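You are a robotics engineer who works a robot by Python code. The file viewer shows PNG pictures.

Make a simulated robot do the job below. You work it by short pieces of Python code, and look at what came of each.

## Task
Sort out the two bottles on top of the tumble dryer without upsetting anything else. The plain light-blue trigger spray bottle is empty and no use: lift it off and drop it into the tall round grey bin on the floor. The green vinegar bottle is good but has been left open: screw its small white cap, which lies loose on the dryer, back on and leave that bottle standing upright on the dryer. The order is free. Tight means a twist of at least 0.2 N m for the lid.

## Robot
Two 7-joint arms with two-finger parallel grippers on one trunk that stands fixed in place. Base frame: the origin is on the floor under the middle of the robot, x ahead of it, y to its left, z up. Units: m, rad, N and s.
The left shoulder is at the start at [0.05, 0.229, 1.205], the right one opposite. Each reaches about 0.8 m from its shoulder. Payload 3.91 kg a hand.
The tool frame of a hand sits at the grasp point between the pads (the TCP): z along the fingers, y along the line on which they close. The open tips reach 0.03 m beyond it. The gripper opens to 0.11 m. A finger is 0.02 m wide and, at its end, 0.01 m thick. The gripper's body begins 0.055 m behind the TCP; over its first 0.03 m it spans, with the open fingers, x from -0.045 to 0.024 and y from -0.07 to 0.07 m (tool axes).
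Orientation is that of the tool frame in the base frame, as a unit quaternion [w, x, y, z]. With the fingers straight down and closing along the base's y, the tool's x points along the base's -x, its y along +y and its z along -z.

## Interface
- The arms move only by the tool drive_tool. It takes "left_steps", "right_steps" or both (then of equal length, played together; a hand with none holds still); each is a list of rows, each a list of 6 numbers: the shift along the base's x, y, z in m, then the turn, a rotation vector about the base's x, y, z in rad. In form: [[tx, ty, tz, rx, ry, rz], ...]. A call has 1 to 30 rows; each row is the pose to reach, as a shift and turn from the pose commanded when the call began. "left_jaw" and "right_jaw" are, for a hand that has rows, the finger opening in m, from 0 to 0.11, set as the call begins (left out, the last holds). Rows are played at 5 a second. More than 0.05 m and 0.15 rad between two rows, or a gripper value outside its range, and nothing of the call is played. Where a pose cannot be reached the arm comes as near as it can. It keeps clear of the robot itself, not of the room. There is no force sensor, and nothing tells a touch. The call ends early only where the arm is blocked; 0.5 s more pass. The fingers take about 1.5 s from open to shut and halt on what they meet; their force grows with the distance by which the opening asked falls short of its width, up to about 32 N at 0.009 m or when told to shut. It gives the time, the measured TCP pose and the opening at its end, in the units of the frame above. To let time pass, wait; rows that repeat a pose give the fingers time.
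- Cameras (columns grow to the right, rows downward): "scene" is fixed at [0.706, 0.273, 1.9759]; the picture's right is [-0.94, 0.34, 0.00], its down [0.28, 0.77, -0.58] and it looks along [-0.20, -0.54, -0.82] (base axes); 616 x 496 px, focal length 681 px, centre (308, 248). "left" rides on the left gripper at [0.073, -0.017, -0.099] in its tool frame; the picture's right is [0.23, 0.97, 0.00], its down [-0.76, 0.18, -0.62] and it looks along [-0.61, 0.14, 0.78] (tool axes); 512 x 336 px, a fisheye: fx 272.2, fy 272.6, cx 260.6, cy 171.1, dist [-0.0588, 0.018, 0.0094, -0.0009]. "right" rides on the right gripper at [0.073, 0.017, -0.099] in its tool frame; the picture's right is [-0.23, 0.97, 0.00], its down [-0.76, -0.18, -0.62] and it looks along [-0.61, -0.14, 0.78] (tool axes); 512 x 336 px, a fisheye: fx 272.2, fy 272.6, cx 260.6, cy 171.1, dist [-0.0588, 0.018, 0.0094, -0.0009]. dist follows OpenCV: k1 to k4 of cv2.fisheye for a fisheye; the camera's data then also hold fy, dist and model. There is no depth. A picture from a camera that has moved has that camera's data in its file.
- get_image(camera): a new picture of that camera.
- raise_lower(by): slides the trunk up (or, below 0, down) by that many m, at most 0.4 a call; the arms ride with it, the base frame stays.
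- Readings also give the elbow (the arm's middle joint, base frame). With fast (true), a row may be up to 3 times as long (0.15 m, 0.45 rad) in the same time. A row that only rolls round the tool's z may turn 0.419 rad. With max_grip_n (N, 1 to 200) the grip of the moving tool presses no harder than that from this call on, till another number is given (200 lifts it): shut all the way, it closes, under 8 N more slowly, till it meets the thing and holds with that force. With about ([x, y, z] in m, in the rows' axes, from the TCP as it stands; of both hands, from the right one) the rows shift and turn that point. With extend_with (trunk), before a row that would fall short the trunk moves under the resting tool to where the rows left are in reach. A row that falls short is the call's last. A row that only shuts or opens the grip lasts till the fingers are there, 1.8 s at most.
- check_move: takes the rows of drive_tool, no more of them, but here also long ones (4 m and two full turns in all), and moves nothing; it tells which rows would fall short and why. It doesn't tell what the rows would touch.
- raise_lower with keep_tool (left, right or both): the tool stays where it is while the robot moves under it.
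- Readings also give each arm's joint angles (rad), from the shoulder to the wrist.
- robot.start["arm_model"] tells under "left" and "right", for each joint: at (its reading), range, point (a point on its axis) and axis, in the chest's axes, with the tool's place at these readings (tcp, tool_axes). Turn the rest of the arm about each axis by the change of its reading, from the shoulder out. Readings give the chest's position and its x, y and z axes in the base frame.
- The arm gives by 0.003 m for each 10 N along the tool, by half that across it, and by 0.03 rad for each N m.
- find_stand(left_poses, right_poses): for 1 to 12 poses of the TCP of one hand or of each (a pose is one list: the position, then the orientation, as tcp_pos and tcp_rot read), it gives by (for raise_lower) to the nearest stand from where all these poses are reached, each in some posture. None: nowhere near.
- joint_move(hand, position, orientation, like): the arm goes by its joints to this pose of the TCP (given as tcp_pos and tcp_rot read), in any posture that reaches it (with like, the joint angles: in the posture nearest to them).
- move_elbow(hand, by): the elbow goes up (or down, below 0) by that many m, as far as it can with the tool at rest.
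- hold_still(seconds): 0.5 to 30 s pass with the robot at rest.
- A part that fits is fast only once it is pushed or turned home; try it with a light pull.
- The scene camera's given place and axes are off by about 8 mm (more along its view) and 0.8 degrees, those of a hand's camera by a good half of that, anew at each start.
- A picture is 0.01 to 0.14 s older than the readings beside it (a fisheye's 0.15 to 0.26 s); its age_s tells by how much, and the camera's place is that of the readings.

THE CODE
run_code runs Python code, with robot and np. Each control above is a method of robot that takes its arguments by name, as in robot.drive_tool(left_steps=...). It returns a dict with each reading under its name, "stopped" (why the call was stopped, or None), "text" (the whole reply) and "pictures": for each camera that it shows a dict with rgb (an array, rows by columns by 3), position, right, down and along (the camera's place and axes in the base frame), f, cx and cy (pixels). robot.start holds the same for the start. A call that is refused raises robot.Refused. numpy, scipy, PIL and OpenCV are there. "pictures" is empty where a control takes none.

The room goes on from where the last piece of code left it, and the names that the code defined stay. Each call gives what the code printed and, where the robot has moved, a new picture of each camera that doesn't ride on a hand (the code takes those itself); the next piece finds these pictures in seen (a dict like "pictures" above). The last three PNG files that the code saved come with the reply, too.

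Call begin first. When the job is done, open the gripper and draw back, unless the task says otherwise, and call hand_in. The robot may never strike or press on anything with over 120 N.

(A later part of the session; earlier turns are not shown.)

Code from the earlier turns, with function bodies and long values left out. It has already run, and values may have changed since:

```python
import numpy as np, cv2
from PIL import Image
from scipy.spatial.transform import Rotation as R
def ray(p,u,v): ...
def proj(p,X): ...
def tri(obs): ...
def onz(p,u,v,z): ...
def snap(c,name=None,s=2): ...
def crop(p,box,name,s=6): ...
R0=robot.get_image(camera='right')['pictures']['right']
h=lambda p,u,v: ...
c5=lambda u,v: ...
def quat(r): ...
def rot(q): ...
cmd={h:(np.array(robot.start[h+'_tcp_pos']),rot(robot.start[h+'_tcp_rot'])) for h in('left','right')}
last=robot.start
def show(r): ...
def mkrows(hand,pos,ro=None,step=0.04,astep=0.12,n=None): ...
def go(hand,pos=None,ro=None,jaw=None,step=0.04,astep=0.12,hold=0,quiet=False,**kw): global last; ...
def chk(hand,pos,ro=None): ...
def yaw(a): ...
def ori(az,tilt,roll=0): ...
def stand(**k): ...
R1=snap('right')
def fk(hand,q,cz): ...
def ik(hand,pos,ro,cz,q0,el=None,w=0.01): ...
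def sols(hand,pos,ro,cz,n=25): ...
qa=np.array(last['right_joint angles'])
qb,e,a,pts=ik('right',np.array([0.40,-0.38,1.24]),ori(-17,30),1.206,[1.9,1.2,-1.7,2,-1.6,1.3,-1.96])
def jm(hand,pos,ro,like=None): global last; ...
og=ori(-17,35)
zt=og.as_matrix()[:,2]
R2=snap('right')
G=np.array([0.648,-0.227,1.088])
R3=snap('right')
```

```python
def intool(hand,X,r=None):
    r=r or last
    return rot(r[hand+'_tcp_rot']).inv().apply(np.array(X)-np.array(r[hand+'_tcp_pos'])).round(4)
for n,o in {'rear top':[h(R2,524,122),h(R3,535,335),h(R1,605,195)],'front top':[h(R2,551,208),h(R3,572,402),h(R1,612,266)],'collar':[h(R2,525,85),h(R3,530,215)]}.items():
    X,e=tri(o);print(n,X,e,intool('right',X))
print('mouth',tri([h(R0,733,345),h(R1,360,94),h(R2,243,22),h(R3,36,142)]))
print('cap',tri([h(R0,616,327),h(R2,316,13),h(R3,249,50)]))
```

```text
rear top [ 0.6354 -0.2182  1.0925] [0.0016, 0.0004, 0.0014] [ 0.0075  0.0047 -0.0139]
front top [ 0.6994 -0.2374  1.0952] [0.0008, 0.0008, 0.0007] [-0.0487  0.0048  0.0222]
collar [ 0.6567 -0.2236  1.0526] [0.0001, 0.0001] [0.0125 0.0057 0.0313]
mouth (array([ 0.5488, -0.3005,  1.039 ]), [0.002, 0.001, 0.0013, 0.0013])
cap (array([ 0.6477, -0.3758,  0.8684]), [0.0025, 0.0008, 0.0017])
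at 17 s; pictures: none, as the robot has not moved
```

```python
G=G+og.apply([0,0.004,0.002])
go('right',G,og,hold=1)
go('right',jaw=0.0,max_grip_n=18,hold=5)
R4=snap('right','a')
go('right',G+[0,0,0.04],og,step=0.01,hold=1)
R5=snap('right')
```

```text
t 17.6 stopped None
  left [0.3578, 0.1205, 1.1982] [0.248, 0.248, 0.934, -0.068] w 0.1101 q [2.192, 0.902, -1.585, 2.313, -1.382, 1.337, -2.196] el [0.2178, 0.4614, 1.3253]
  right [0.6498, -0.2223, 1.0855] [0.298, 0.139, 0.943, -0.044] w 0.0801 q [1.71, 0.593, -1.679, 1.367, -2.002, 1.279, -1.998] el [0.3183, -0.3852, 1.2389]
t 21.1 stopped None
  left [0.3577, 0.1203, 1.1983] [0.248, 0.248, 0.934, -0.067] w 0.1101 q [2.192, 0.902, -1.585, 2.313, -1.382, 1.337, -2.196] el [0.2178, 0.4614, 1.3253]
  right [0.6499, -0.2224, 1.0854] [0.298, 0.14, 0.943, -0.044] w 0.0306 q [1.71, 0.593, -1.679, 1.365, -2.002, 1.279, -1.998] el [0.3183, -0.3852, 1.2389]
t 22.5 stopped None
  left [0.3576, 0.1204, 1.1983] [0.248, 0.248, 0.934, -0.067] w 0.1101 q [2.192, 0.902, -1.585, 2.313, -1.382, 1.337, -2.196] el [0.2178, 0.4614, 1.3253]
  right [0.6514, -0.2232, 1.1269] [0.298, 0.139, 0.943, -0.044] w 0.0306 q [1.772, 0.583, -1.648, 1.339, -1.951, 1.34, -2.051] el [0.3181, -0.3843, 1.2579]
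at 22 s; pictures: scene, a.png, right.png
```

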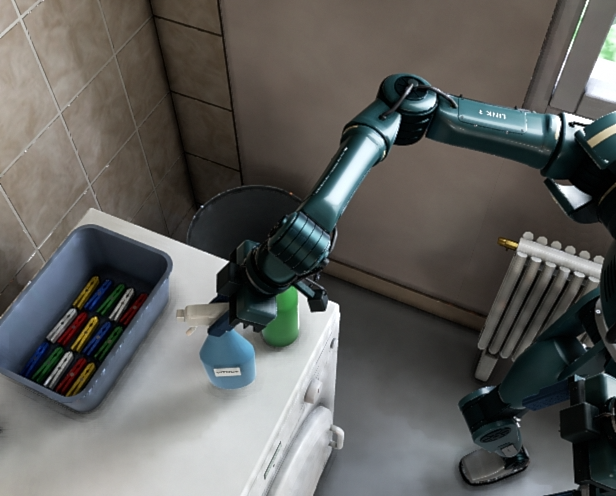

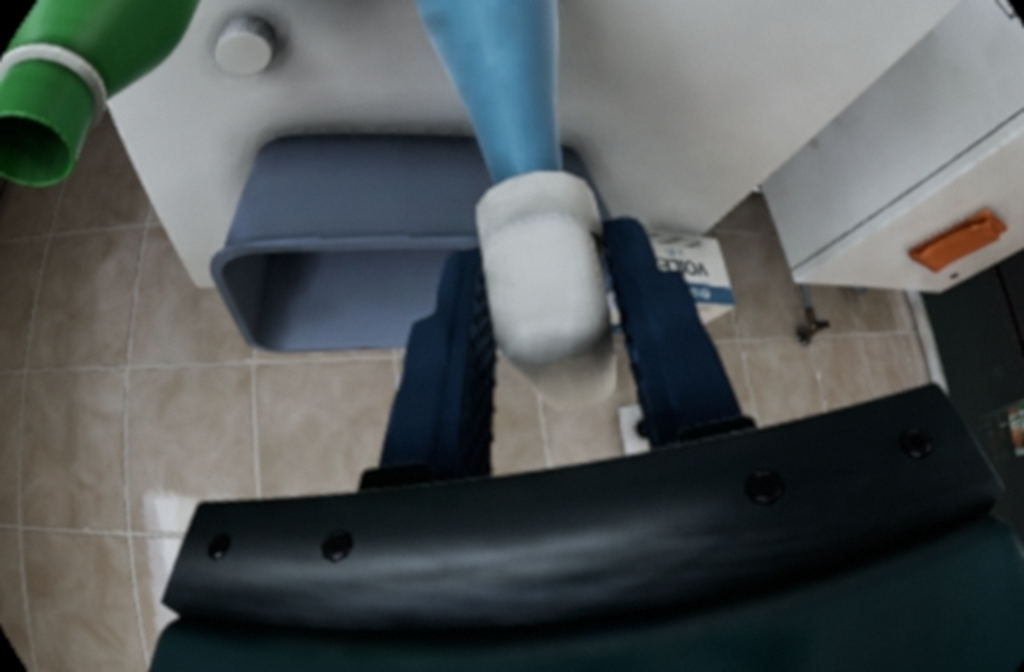

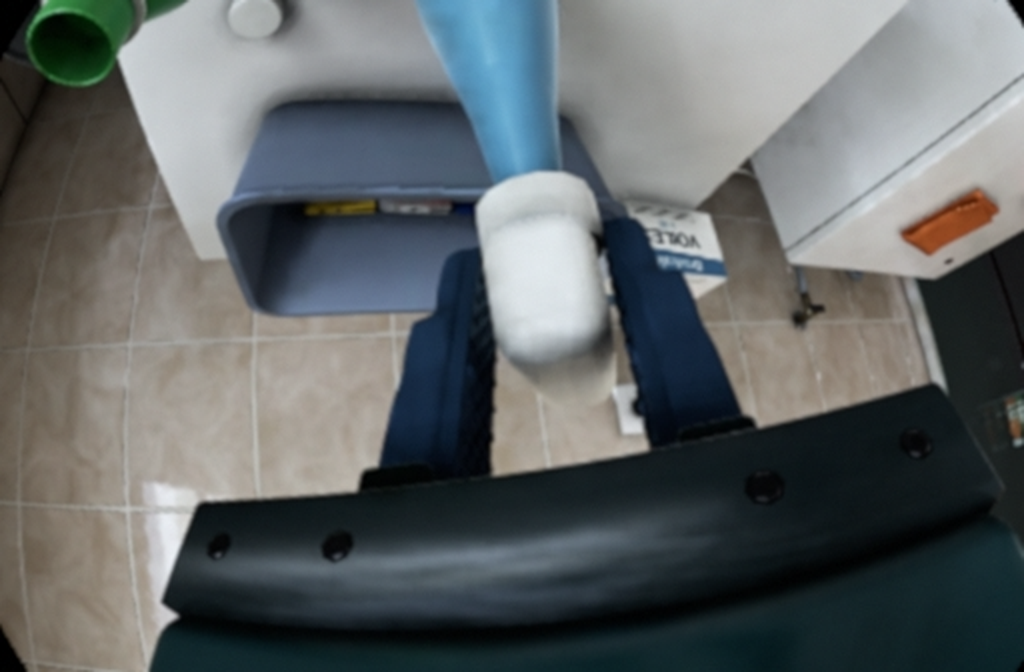

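```python
go('right',G+[0,0,0.001],og,step=0.008,hold=2)
go('right',jaw=0.05,hold=3)
G2=G+[0,-0.0005,0.011]
go('right',G2,og,step=0.006,hold=1)
R4=snap('right','a')
go('right',jaw=0.0,max_grip_n=18,hold=3)
go('right',G2+[0,0,0.04],og,step=0.01,hold=1)
R5=snap('right')
```

```text
t 23.9 stopped None
  left [0.3577, 0.1203, 1.1983] [0.248, 0.248, 0.934, -0.067] w 0.1101 q [2.192, 0.902, -1.585, 2.313, -1.382, 1.337, -2.196] el [0.2178, 0.4614, 1.3253]
  right [0.6498, -0.2223, 1.0886] [0.298, 0.14, 0.943, -0.044] w 0.0306 q [1.712, 0.593, -1.674, 1.367, -2.0, 1.286, -2.0] el [0.3179, -0.3856, 1.2401]
t 25.3 stopped None
  left [0.3577, 0.1204, 1.1983] [0.248, 0.248, 0.934, -0.067] w 0.1101 q [2.192, 0.902, -1.585, 2.313, -1.382, 1.337, -2.196] el [0.2178, 0.4614, 1.3253]
  right [0.6499, -0.2223, 1.0884] [0.298, 0.14, 0.943, -0.044] w 0.0504 q [1.712, 0.593, -1.674, 1.367, -2.0, 1.286, -2.0] el [0.3179, -0.3856, 1.2401]
t 26.0 stopped None
  left [0.3576, 0.1204, 1.1983] [0.248, 0.248, 0.934, -0.067] w 0.1101 q [2.192, 0.902, -1.585, 2.313, -1.382, 1.337, -2.196] el [0.2178, 0.4614, 1.3253]
  right [0.6504, -0.2241, 1.0994] [0.299, 0.139, 0.943, -0.043] w 0.0504 q [1.728, 0.593, -1.665, 1.361, -1.988, 1.302, -2.014] el [0.3139, -0.3849, 1.2448]
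t 28.2 stopped None
  left [0.3577, 0.1203, 1.1983] [0.248, 0.248, 0.934, -0.067] w 0.1101 q [2.192, 0.902, -1.585, 2.313, -1.382, 1.337, -2.196] el [0.2178, 0.4614, 1.3253]
  right [0.6504, -0.2241, 1.0992] [0.299, 0.139, 0.943, -0.043] w 0.024 q [1.728, 0.592, -1.665, 1.361, -1.988, 1.302, -2.014] el [0.3139, -0.3849, 1.2448]
t 29.6 stopped None
  left [0.3577, 0.1203, 1.1983] [0.248, 0.248, 0.934, -0.067] w 0.1101 q [2.192, 0.902, -1.585, 2.313, -1.382, 1.337, -2.196] el [0.2178, 0.4614, 1.3253]
  right [0.6496, -0.2229, 1.1377] [0.298, 0.141, 0.943, -0.044] w 0.024 q [1.787, 0.579, -1.635, 1.328, -1.939, 1.361, -2.065] el [0.3127, -0.3815, 1.2619]
at 30 s; pictures: scene, a.png, right.png
```

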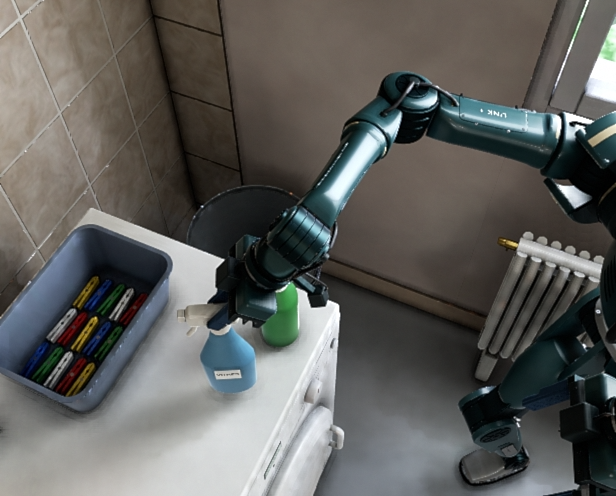

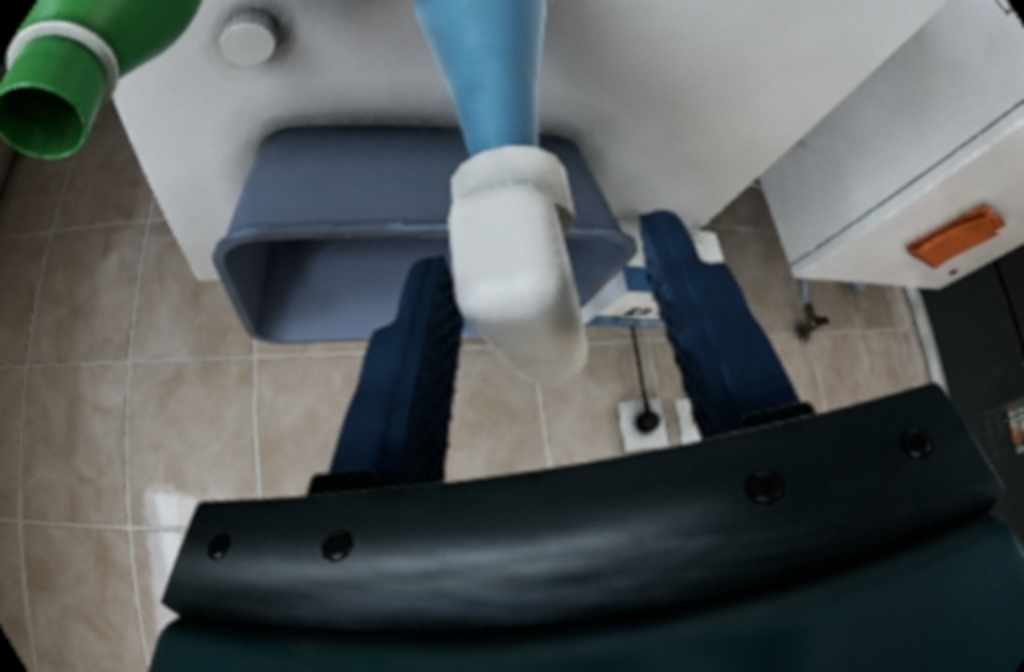

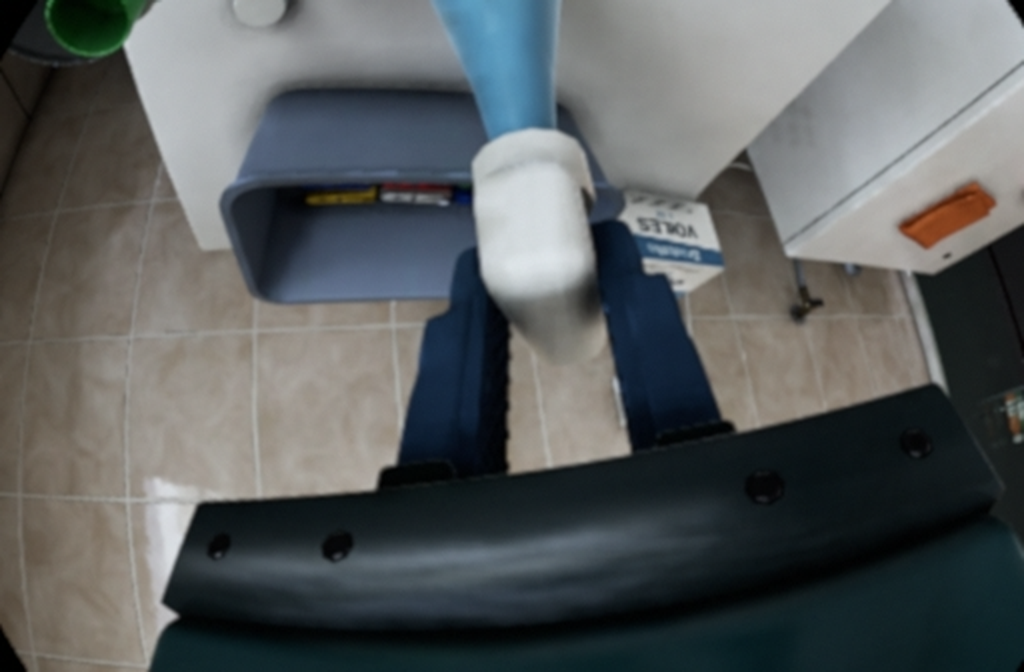

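```python
chk('right',[0.64,-0.215,1.34],ori(-17,35))
go('right',[0.64,-0.215,1.34],ori(-17,35),step=0.025)
chk('right',[0.46,-0.60,1.34],ori(-45,35))
```

```text
every row is in reach
t 31.9 stopped None
  left [0.3577, 0.1203, 1.1983] [0.248, 0.248, 0.934, -0.067] w 0.1101 q [2.192, 0.902, -1.585, 2.313, -1.382, 1.337, -2.196] el [0.2178, 0.4614, 1.3253]
  right [0.6382, -0.2139, 1.3392] [0.298, 0.14, 0.943, -0.044] w 0.024 q [2.089, 0.361, -1.518, 0.902, -1.782, 1.634, -2.361] el [0.3086, -0.3206, 1.3539]
every row is in reach
at 32 s; pictures: scene
```

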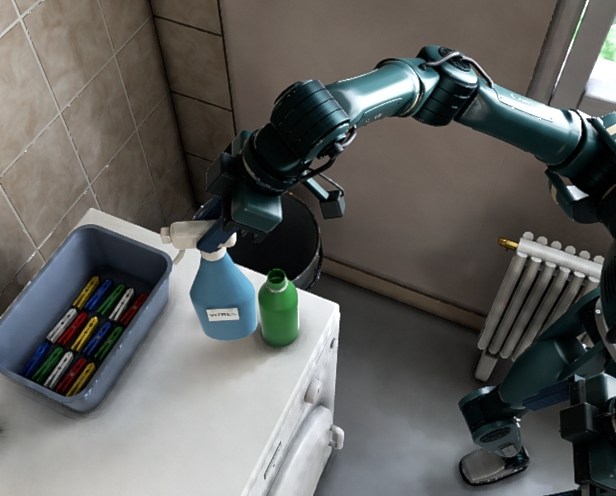

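```python
go('right',[0.46,-0.62,1.34],ori(-45,35),step=0.03)
chk('right',[0.46,-0.74,1.15],ori(-52,42))
R6=snap('right')
```

```text
t 35.3 stopped None
  left [0.3578, 0.1203, 1.1983] [0.248, 0.248, 0.934, -0.067] w 0.1101 q [2.192, 0.902, -1.585, 2.313, -1.382, 1.337, -2.196] el [0.2178, 0.4614, 1.3253]
  right [0.4596, -0.6193, 1.3398] [0.277, 0.365, 0.882, -0.114] w 0.024 q [2.271, 1.157, -1.545, 1.096, -2.023, 1.787, -2.621] el [0.1576, -0.506, 1.2975]
every row is in reach
at 35 s; pictures: scene, right.png
```

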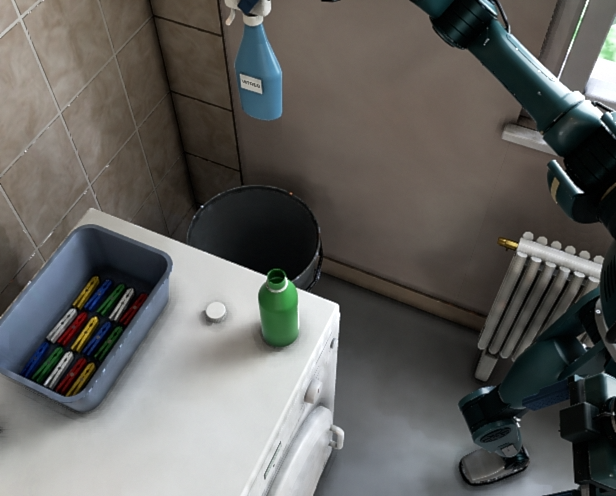

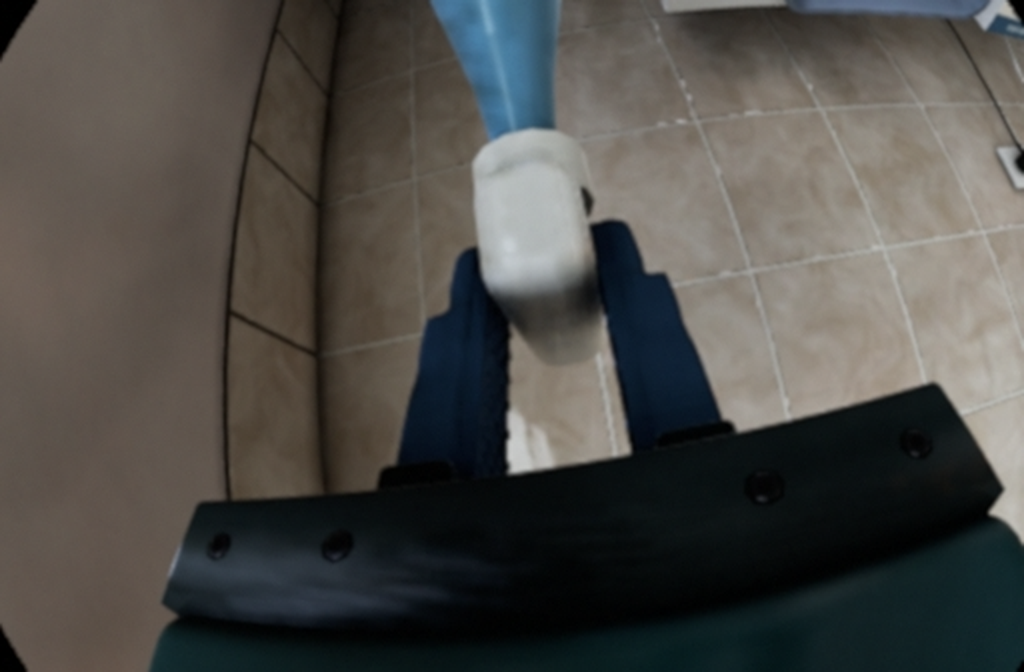

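```python
def rl(by,**kw):
    global last
    r=robot.raise_lower(by=by,**kw);last=r;show(r);print(r['chest position'],r['trunk travel left (down, up)'])
    for hd in('left','right'):
        if kw.get('keep_tool') not in (hd,'both'):
            cmd[hd]=(cmd[hd][0]+[0,0,by],cmd[hd][1])
            if np.linalg.norm(cmd[hd][0]-r[hd+'_tcp_pos'])>0.006: cmd[hd]=(np.array(r[hd+'_tcp_pos']),cmd[hd][1])
    return r
go('right',[0.455,-0.755,1.12],ori(-52,38),step=0.03)
rl(-0.28)
chk('right',[0.455,-0.755,0.74],ori(-52,38))
```

```text
t 37.6 stopped None
  left [0.3577, 0.1204, 1.1984] [0.248, 0.248, 0.934, -0.068] w 0.1101 q [2.196, 0.902, -1.581, 2.307, -1.377, 1.34, -2.199] el [0.2181, 0.4615, 1.324]
  right [0.4534, -0.7584, 1.1201] [0.293, 0.416, 0.849, -0.143] w 0.024 q [1.885, 1.408, -1.719, 1.019, -1.95, 1.159, -2.585] el [0.1183, -0.5342, 1.2225]
t 41.5 stopped None
  left [0.3593, 0.1185, 0.9181] [0.25, 0.248, 0.934, -0.067] w 0.1101 q [2.19, 0.901, -1.583, 2.311, -1.384, 1.337, -2.196] el [0.2196, 0.4585, 1.0455]
  right [0.4539, -0.7574, 0.8414] [0.293, 0.416, 0.849, -0.143] w 0.024 q [1.916, 1.408, -1.766, 1.019, -1.937, 1.148, -2.58] el [0.1163, -0.5318, 0.948]
[0.0008, -0.0005, 0.9246] [-0.145, 0.358]
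every row is in reach
at 42 s; pictures: scene
```

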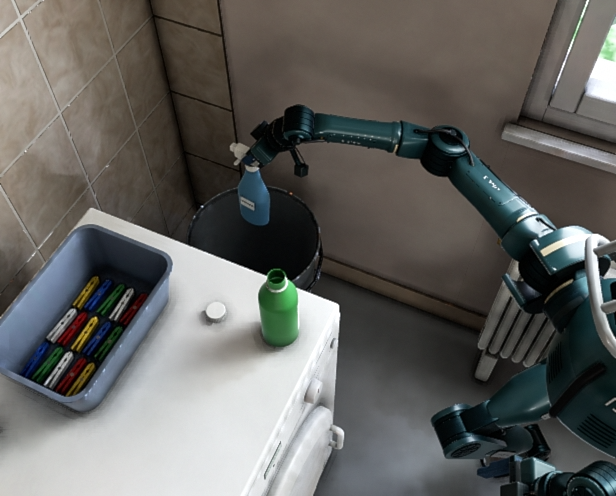

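```python
rl(-0.12)
chk('right',[0.455,-0.755,0.62],ori(-52,38))
go('right',[0.455,-0.755,0.64],ori(-52,38),step=0.02,hold=1)
R7=snap('right');S=snap('scene','a')
```

```text
t 43.5 stopped None
  left [0.3585, 0.1184, 0.7979] [0.249, 0.248, 0.934, -0.066] w 0.1101 q [2.19, 0.901, -1.583, 2.311, -1.384, 1.337, -2.196] el [0.2195, 0.4565, 0.9256]
  right [0.4538, -0.7565, 0.7208] [0.293, 0.416, 0.849, -0.143] w 0.024 q [1.925, 1.41, -1.777, 1.023, -1.936, 1.148, -2.578] el [0.1168, -0.5309, 0.8258]
[-0.0, -0.0004, 0.8055] [-0.025, 0.478]
every row is in reach
t 44.9 stopped None
  left [0.3584, 0.1186, 0.7975] [0.249, 0.248, 0.934, -0.067] w 0.1101 q [2.189, 0.901, -1.583, 2.311, -1.384, 1.337, -2.194] el [0.2207, 0.4588, 0.9257]
  right [0.4524, -0.7554, 0.64] [0.293, 0.416, 0.849, -0.143] w 0.024 q [1.738, 1.435, -1.838, 1.059, -1.895, 0.941, -2.47] el [0.1146, -0.5314, 0.8108]
at 45 s; pictures: scene, right.png, a.png
```

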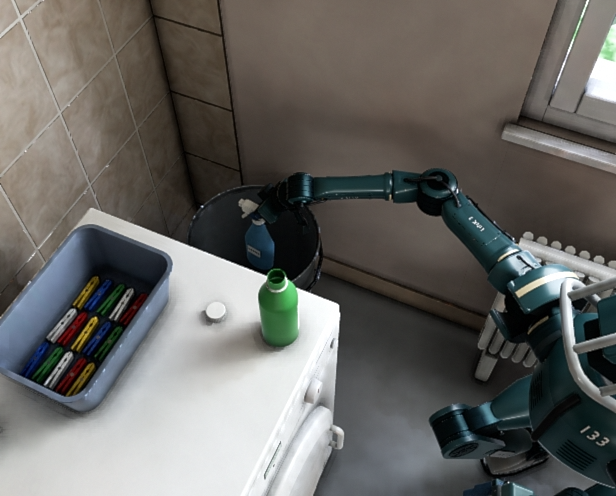

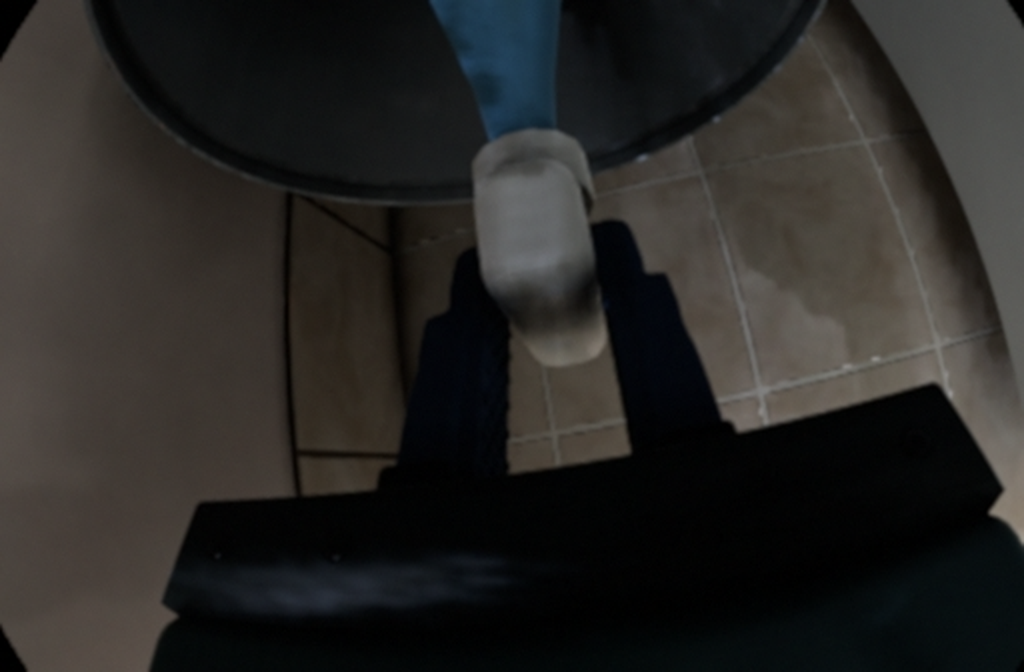

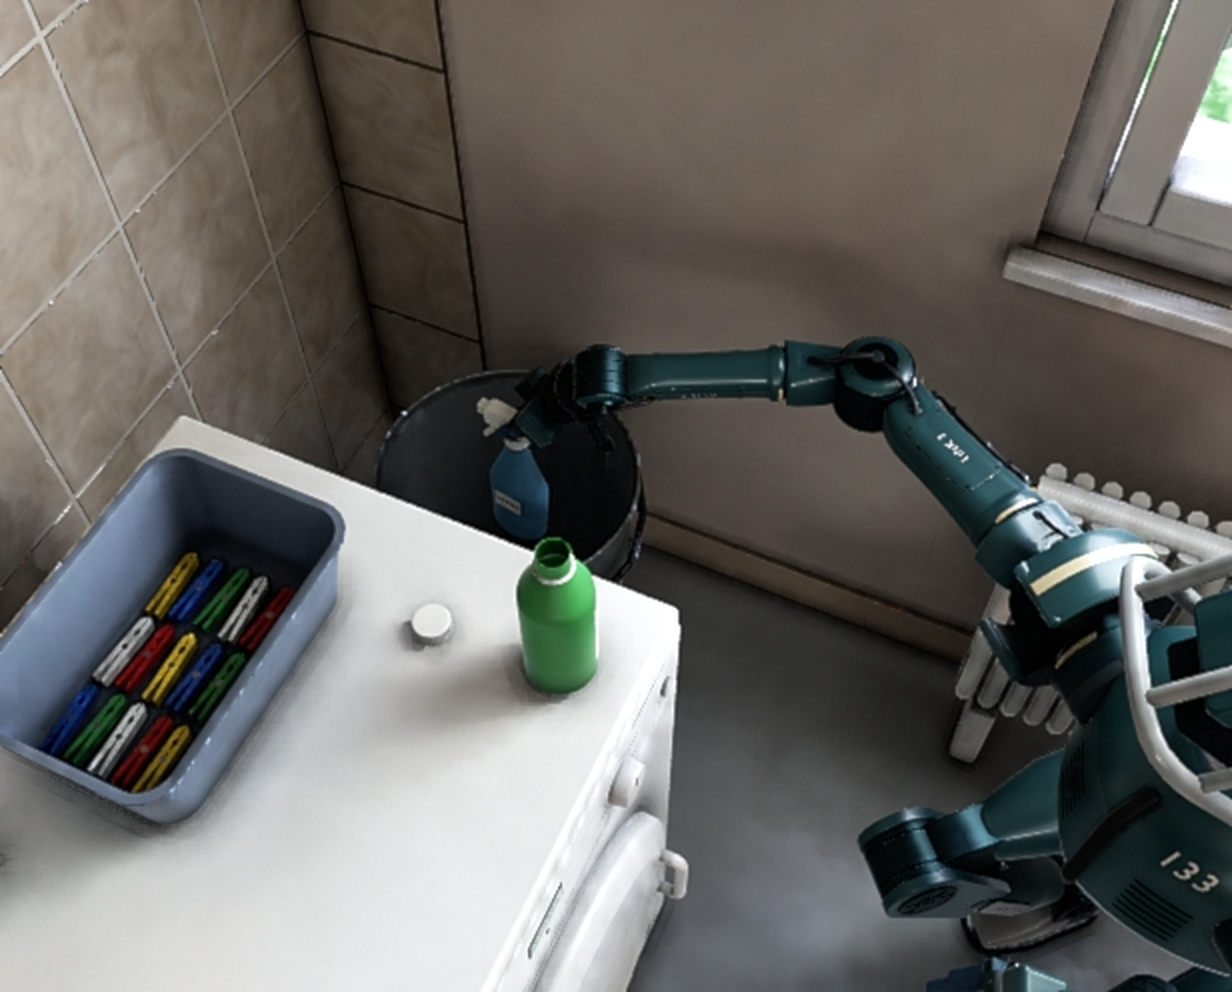

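```python
print([onz(R7,u/2,v/2,0.51) for u,v in [(88,5),(220,170),(400,205),(650,160),(820,15)]])
chk('right',[0.457,-0.757,0.58],ori(-52,38))
go('right',[0.457,-0.757,0.58],ori(-52,38),step=0.02,hold=2)
go('right',jaw=0.08,hold=5)
go('right',[0.43,-0.72,0.75],ori(-52,20),step=0.03,hold=1)
R8=snap('right')
```

```text
[array([ 0.315 , -0.7826,  0.51  ]), array([ 0.3708, -0.8933,  0.51  ]), array([ 0.479 , -0.9209,  0.51  ]), array([ 0.6024, -0.8364,  0.51  ]), array([ 0.5959, -0.6984,  0.51  ])]
every row is in reach
t 46.1 stopped None
  left [0.3584, 0.1186, 0.7974] [0.249, 0.248, 0.934, -0.067] w 0.1101 q [2.189, 0.901, -1.583, 2.313, -1.384, 1.337, -2.194] el [0.2207, 0.4588, 0.9257]
  right [0.4563, -0.7597, 0.5777] [0.291, 0.416, 0.85, -0.142] w 0.024 q [1.581, 1.386, -1.883, 0.991, -1.833, 0.766, -2.417] el [0.1237, -0.528, 0.7997]
t 48.3 stopped None
  left [0.3584, 0.1186, 0.7974] [0.249, 0.248, 0.934, -0.067] w 0.1101 q [2.189, 0.901, -1.585, 2.313, -1.386, 1.337, -2.194] el [0.2207, 0.4588, 0.9257]
  right [0.4564, -0.7598, 0.5782] [0.292, 0.417, 0.849, -0.143] w 0.0801 q [1.583, 1.386, -1.883, 0.991, -1.833, 0.768, -2.419] el [0.1237, -0.528, 0.7997]
t 50.2 stopped None
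  left [0.3583, 0.1192, 0.7969] [0.249, 0.248, 0.934, -0.068] w 0.1101 q [2.183, 0.902, -1.59, 2.32, -1.395, 1.332, -2.189] el [0.2201, 0.4583, 0.9274]
  right [0.4305, -0.7216, 0.7499] [0.158, 0.431, 0.885, -0.078] w 0.0801 q [1.981, 1.316, -1.682, 0.878, -1.831, 1.538, -2.714] el [0.1371, -0.5214, 0.8434]
at 50 s; pictures: scene, right.png
```

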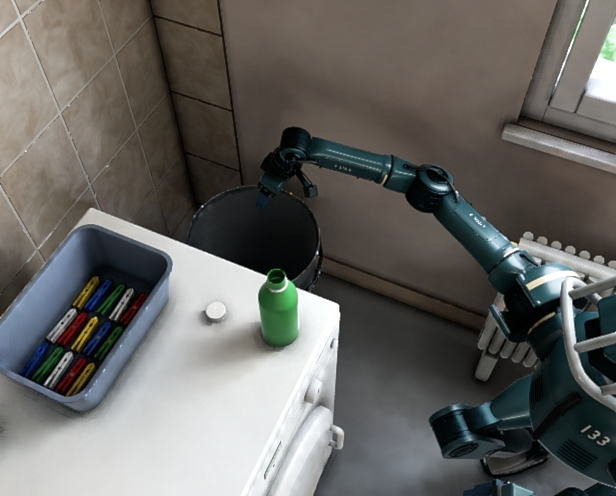

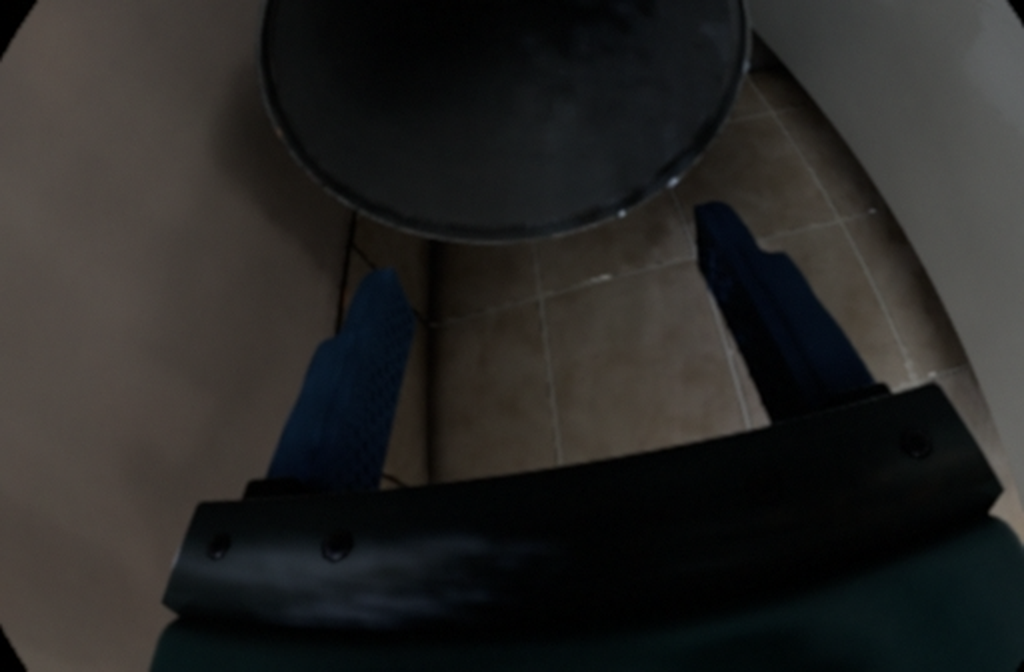

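```python
def roll(hand,deg,step=0.3,**kw):
    global last
    p0,r0=cmd[hand];z=r0.as_matrix()[:,2];a=np.radians(deg);n=max(1,int(np.ceil(abs(a)/step)))
    rows=[list(map(float,np.r_[0,0,0,z*a*i/n])) for i in range(1,n+1)]
    r=robot.drive_tool(**{hand+'_steps':rows},**kw);last=r;show(r)
    cmd[hand]=(p0,R.from_rotvec(z*a)*r0) if not r['stopped'] else (np.array(r[hand+'_tcp_pos']),rot(r[hand+'_tcp_rot']))
    return r
rl(0.10)
roll('right',90);roll('right',90)
go('right',[0.45,-0.74,0.80],ori(-52,35,180),hold=2)
R9=snap('right')
im=np.clip((R9['rgb']/255.)**0.5*300,0,255).astype(np.uint8);Image.fromarray(im).resize((1024,672)).save('a.png')
```

```text
t 52.0 stopped None
  left [0.3593, 0.1199, 0.8977] [0.249, 0.248, 0.934, -0.068] w 0.1101 q [2.194, 0.902, -1.585, 2.311, -1.381, 1.337, -2.197] el [0.2206, 0.4584, 1.0248]
  right [0.4297, -0.7217, 0.8479] [0.155, 0.432, 0.885, -0.075] w 0.0801 q [2.046, 1.306, -1.765, 0.86, -1.796, 1.532, -2.721] el [0.1391, -0.5233, 0.9459]
[0.0001, 0.001, 0.9046] [-0.125, 0.378]
t 53.7 stopped None
  left [0.3578, 0.1192, 0.8984] [0.249, 0.248, 0.934, -0.067] w 0.1101 q [2.194, 0.901, -1.585, 2.309, -1.379, 1.339, -2.197] el [0.2206, 0.4584, 1.0248]
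  right [0.4288, -0.7221, 0.8501] [0.164, 0.932, 0.319, 0.059] w 0.0801 q [1.976, 1.311, -1.653, 0.864, -1.838, 1.552, -1.15] el [0.1427, -0.5209, 0.9418]
t 55.3 stopped None
  left [0.3579, 0.1193, 0.8984] [0.249, 0.248, 0.934, -0.067] w 0.1101 q [2.19, 0.902, -1.587, 2.313, -1.386, 1.335, -2.194] el [0.2178, 0.4597, 1.0252]
  right [0.4295, -0.7227, 0.8496] [0.076, 0.885, -0.431, 0.157] w 0.0801 q [1.93, 1.312, -1.593, 0.867, -1.861, 1.557, 0.417] el [0.142, -0.5241, 0.9411]
t 56.7 stopped None
  left [0.3579, 0.1193, 0.8984] [0.249, 0.248, 0.934, -0.067] w 0.1101 q [2.19, 0.902, -1.587, 2.314, -1.386, 1.335, -2.194] el [0.2178, 0.4597, 1.0252]
  right [0.4503, -0.7416, 0.8003] [0.132, 0.856, -0.419, 0.272] w 0.0801 q [1.775, 1.436, -1.641, 1.084, -1.943, 1.182, 0.6] el [0.1145, -0.5334, 0.9135]
at 57 s; pictures: scene, right.png, a.png
```

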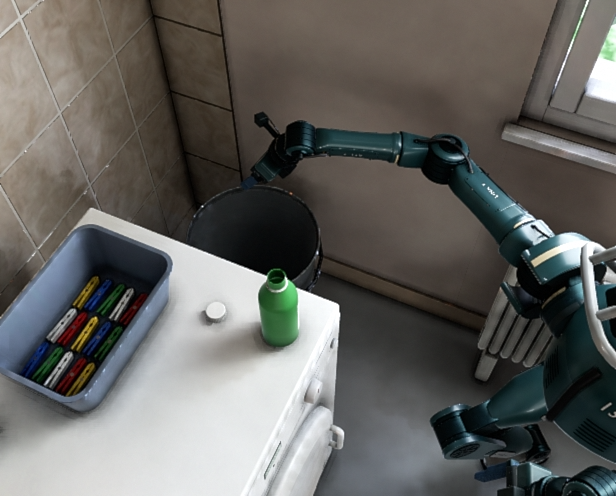

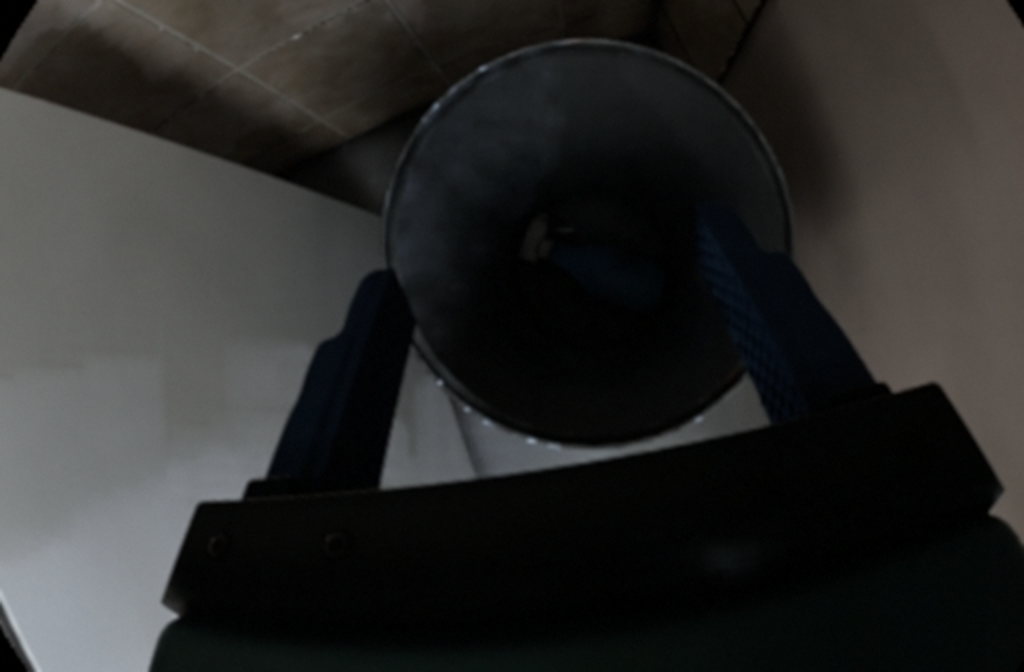

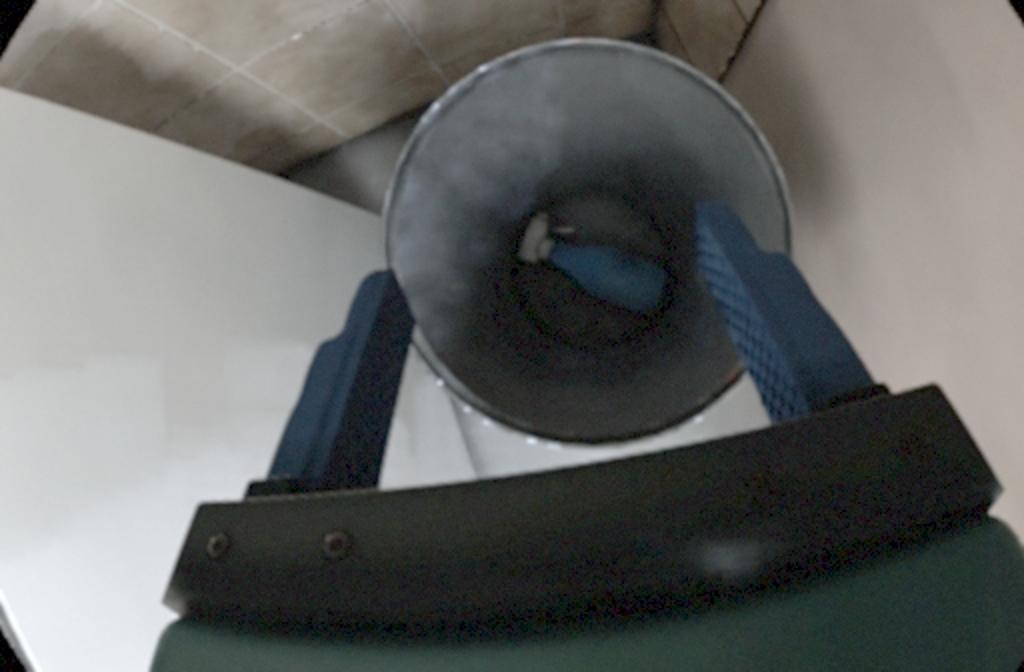

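```python
rl(0.28)
go('right',[0.47,-0.62,1.2],ori(-40,30,180),jaw=0.11)
V=[]
def view(hand,pos,ro,name):
    r=go(hand,pos,ro,hold=2)
    p=snap(hand,name); p['tcp']=np.array(r[hand+'_tcp_pos']); p['rot']=rot(r[hand+'_tcp_rot']); p['hand']=hand
    V.append(p); return p
view('right',[0.60,-0.38,1.15],ori(-20,25,180),'a')
view('right',[0.58,-0.42,1.10],ori(30,30,180),'b')
```

```text
t 60.8 stopped None
  left [0.3574, 0.121, 1.178] [0.249, 0.248, 0.934, -0.068] w 0.1101 q [2.185, 0.904, -1.576, 2.311, -1.382, 1.342, -2.197] el [0.2213, 0.4603, 1.3072]
  right [0.45, -0.7416, 1.0798] [0.132, 0.856, -0.419, 0.272] w 0.0801 q [1.84, 1.433, -1.716, 1.082, -1.93, 1.178, 0.602] el [0.112, -0.5323, 1.1995]
[-0.0006, -0.0, 1.1846] [-0.405, 0.098]
t 62.3 stopped None
  left [0.3572, 0.1209, 1.1784] [0.249, 0.248, 0.934, -0.067] w 0.1101 q [2.187, 0.902, -1.576, 2.311, -1.382, 1.344, -2.197] el [0.2213, 0.4603, 1.3072]
  right [0.4701, -0.6219, 1.1992] [0.09, 0.907, -0.33, 0.244] w 0.1101 q [2.021, 1.335, -1.536, 1.29, -1.915, 1.62, 0.564] el [0.1331, -0.5304, 1.2252]
t 64.3 stopped None
  left [0.3576, 0.1195, 1.1771] [0.249, 0.249, 0.934, -0.068] w 0.1101 q [2.187, 0.902, -1.574, 2.309, -1.381, 1.344, -2.197] el [0.2213, 0.4603, 1.3072]
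  right [0.601, -0.3823, 1.1484] [0.038, 0.961, -0.171, 0.213] w 0.1101 q [1.874, 0.883, -1.609, 1.295, -1.738, 1.496, 0.752] el [0.2548, -0.4573, 1.2479]
t 66.4 stopped None
  left [0.3579, 0.1198, 1.1769] [0.249, 0.248, 0.934, -0.066] w 0.1101 q [2.187, 0.902, -1.574, 2.309, -1.381, 1.344, -2.197] el [0.2213, 0.4603, 1.3072]
  right [0.5794, -0.4232, 1.1] [-0.066, 0.933, 0.251, 0.251] w 0.1101 q [1.684, 1.114, -1.473, 1.276, -1.398, 1.285, -0.368] el [0.2018, -0.4993, 1.1998]
at 66 s; pictures: scene, a.png, b.png
```

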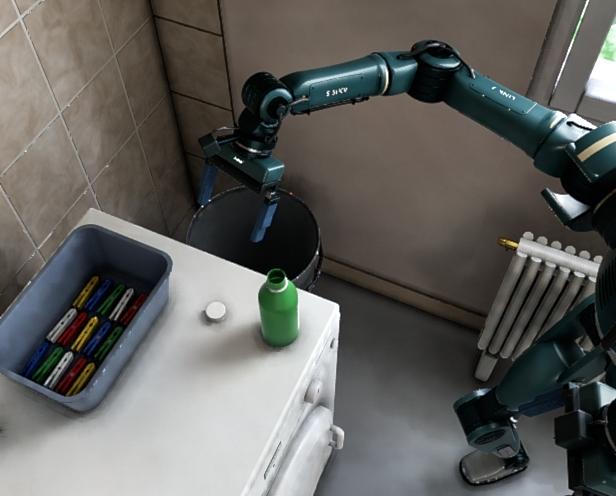

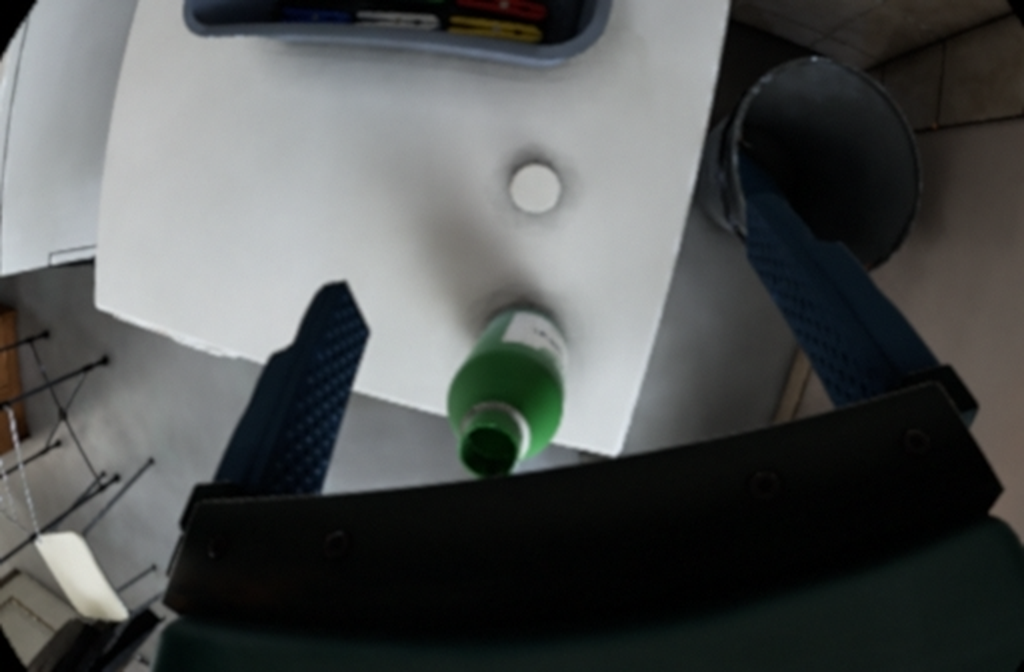

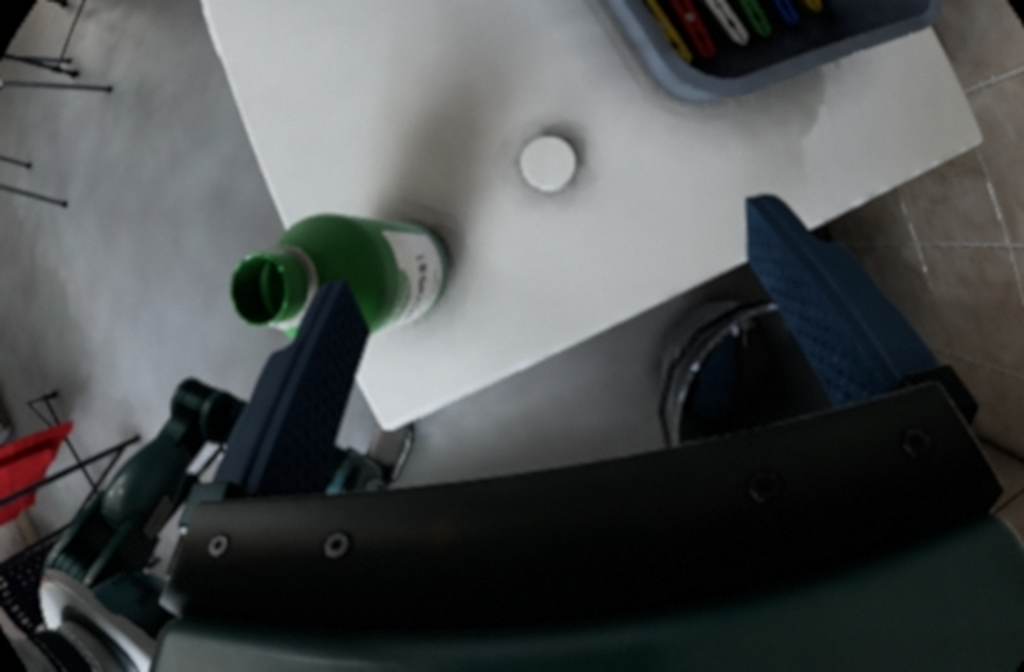

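```python
go('right',[0.57,-0.38,1.14],ori(15,15,180))
view('right',[0.547,-0.303,1.11],ori(0,0,180),'a')
view('right',[0.547,-0.303,1.11],ori(-90,0,180),'b')
view('right',[0.547,-0.303,1.11],ori(75,0,180),'c')
view('right',[0.547,-0.303,1.11],ori(165,0,180),'d')
ims=[Image.fromarray(p['rgb']) for p in V[-4:]]
W=Image.new('RGB',(1024,672))
for i,im in enumerate(ims):W.paste(im,((i%2)*512,(i//2)*336))
W.save('m.png')
```

```text
t 67.8 stopped None
  left [0.3579, 0.1197, 1.1769] [0.249, 0.248, 0.934, -0.066] w 0.1101 q [2.183, 0.904, -1.578, 2.314, -1.386, 1.34, -2.196] el [0.219, 0.46, 1.3055]
  right [0.5688, -0.3831, 1.1391] [-0.016, 0.983, 0.128, 0.131] w 0.1101 q [1.848, 0.941, -1.559, 1.251, -1.506, 1.583, 0.063] el [0.2381, -0.4682, 1.2397]
t 69.1 stopped None
  left [0.3578, 0.1196, 1.177] [0.249, 0.248, 0.934, -0.066] w 0.1101 q [2.183, 0.904, -1.578, 2.314, -1.386, 1.34, -2.196] el [0.219, 0.46, 1.3055]
  right [0.5459, -0.3056, 1.1098] [0.002, 1.0, 0.001, 0.0] w 0.1101 q [1.819, 0.77, -1.606, 1.271, -1.445, 1.759, 0.506] el [0.279, -0.4279, 1.246]
t 72.4 stopped None
  left [0.3579, 0.1198, 1.1769] [0.249, 0.248, 0.934, -0.066] w 0.1101 q [2.183, 0.904, -1.578, 2.314, -1.386, 1.34, -2.194] el [0.219, 0.46, 1.3055]
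  right [0.5469, -0.3045, 1.111] [-0.001, -0.705, 0.709, -0.002] w 0.1101 q [1.852, 0.77, -1.662, 1.272, -1.412, 1.73, 2.082] el [0.276, -0.4313, 1.2495]
t 77.7 stopped None
  left [0.3579, 0.1197, 1.1769] [0.249, 0.248, 0.934, -0.066] w 0.1101 q [2.18, 0.904, -1.58, 2.316, -1.391, 1.339, -2.192] el [0.2221, 0.461, 1.3074]
  right [0.5453, -0.3056, 1.1092] [-0.001, 0.792, 0.61, -0.001] w 0.1101 q [1.787, 0.773, -1.56, 1.272, -1.47, 1.77, -0.803] el [0.2803, -0.4304, 1.2389]
t 81.0 stopped None
  left [0.3579, 0.1197, 1.1769] [0.249, 0.248, 0.934, -0.066] w 0.1101 q [2.183, 0.904, -1.576, 2.313, -1.384, 1.342, -2.196] el [0.2205, 0.4628, 1.3046]
  right [0.5456, -0.3056, 1.1097] [0.001, 0.131, 0.991, 0.001] w 0.1101 q [1.773, 0.771, -1.529, 1.267, -1.482, 1.787, -2.37] el [0.2839, -0.4296, 1.2334]
at 81 s; pictures: scene, c.png, d.png, m.png
```

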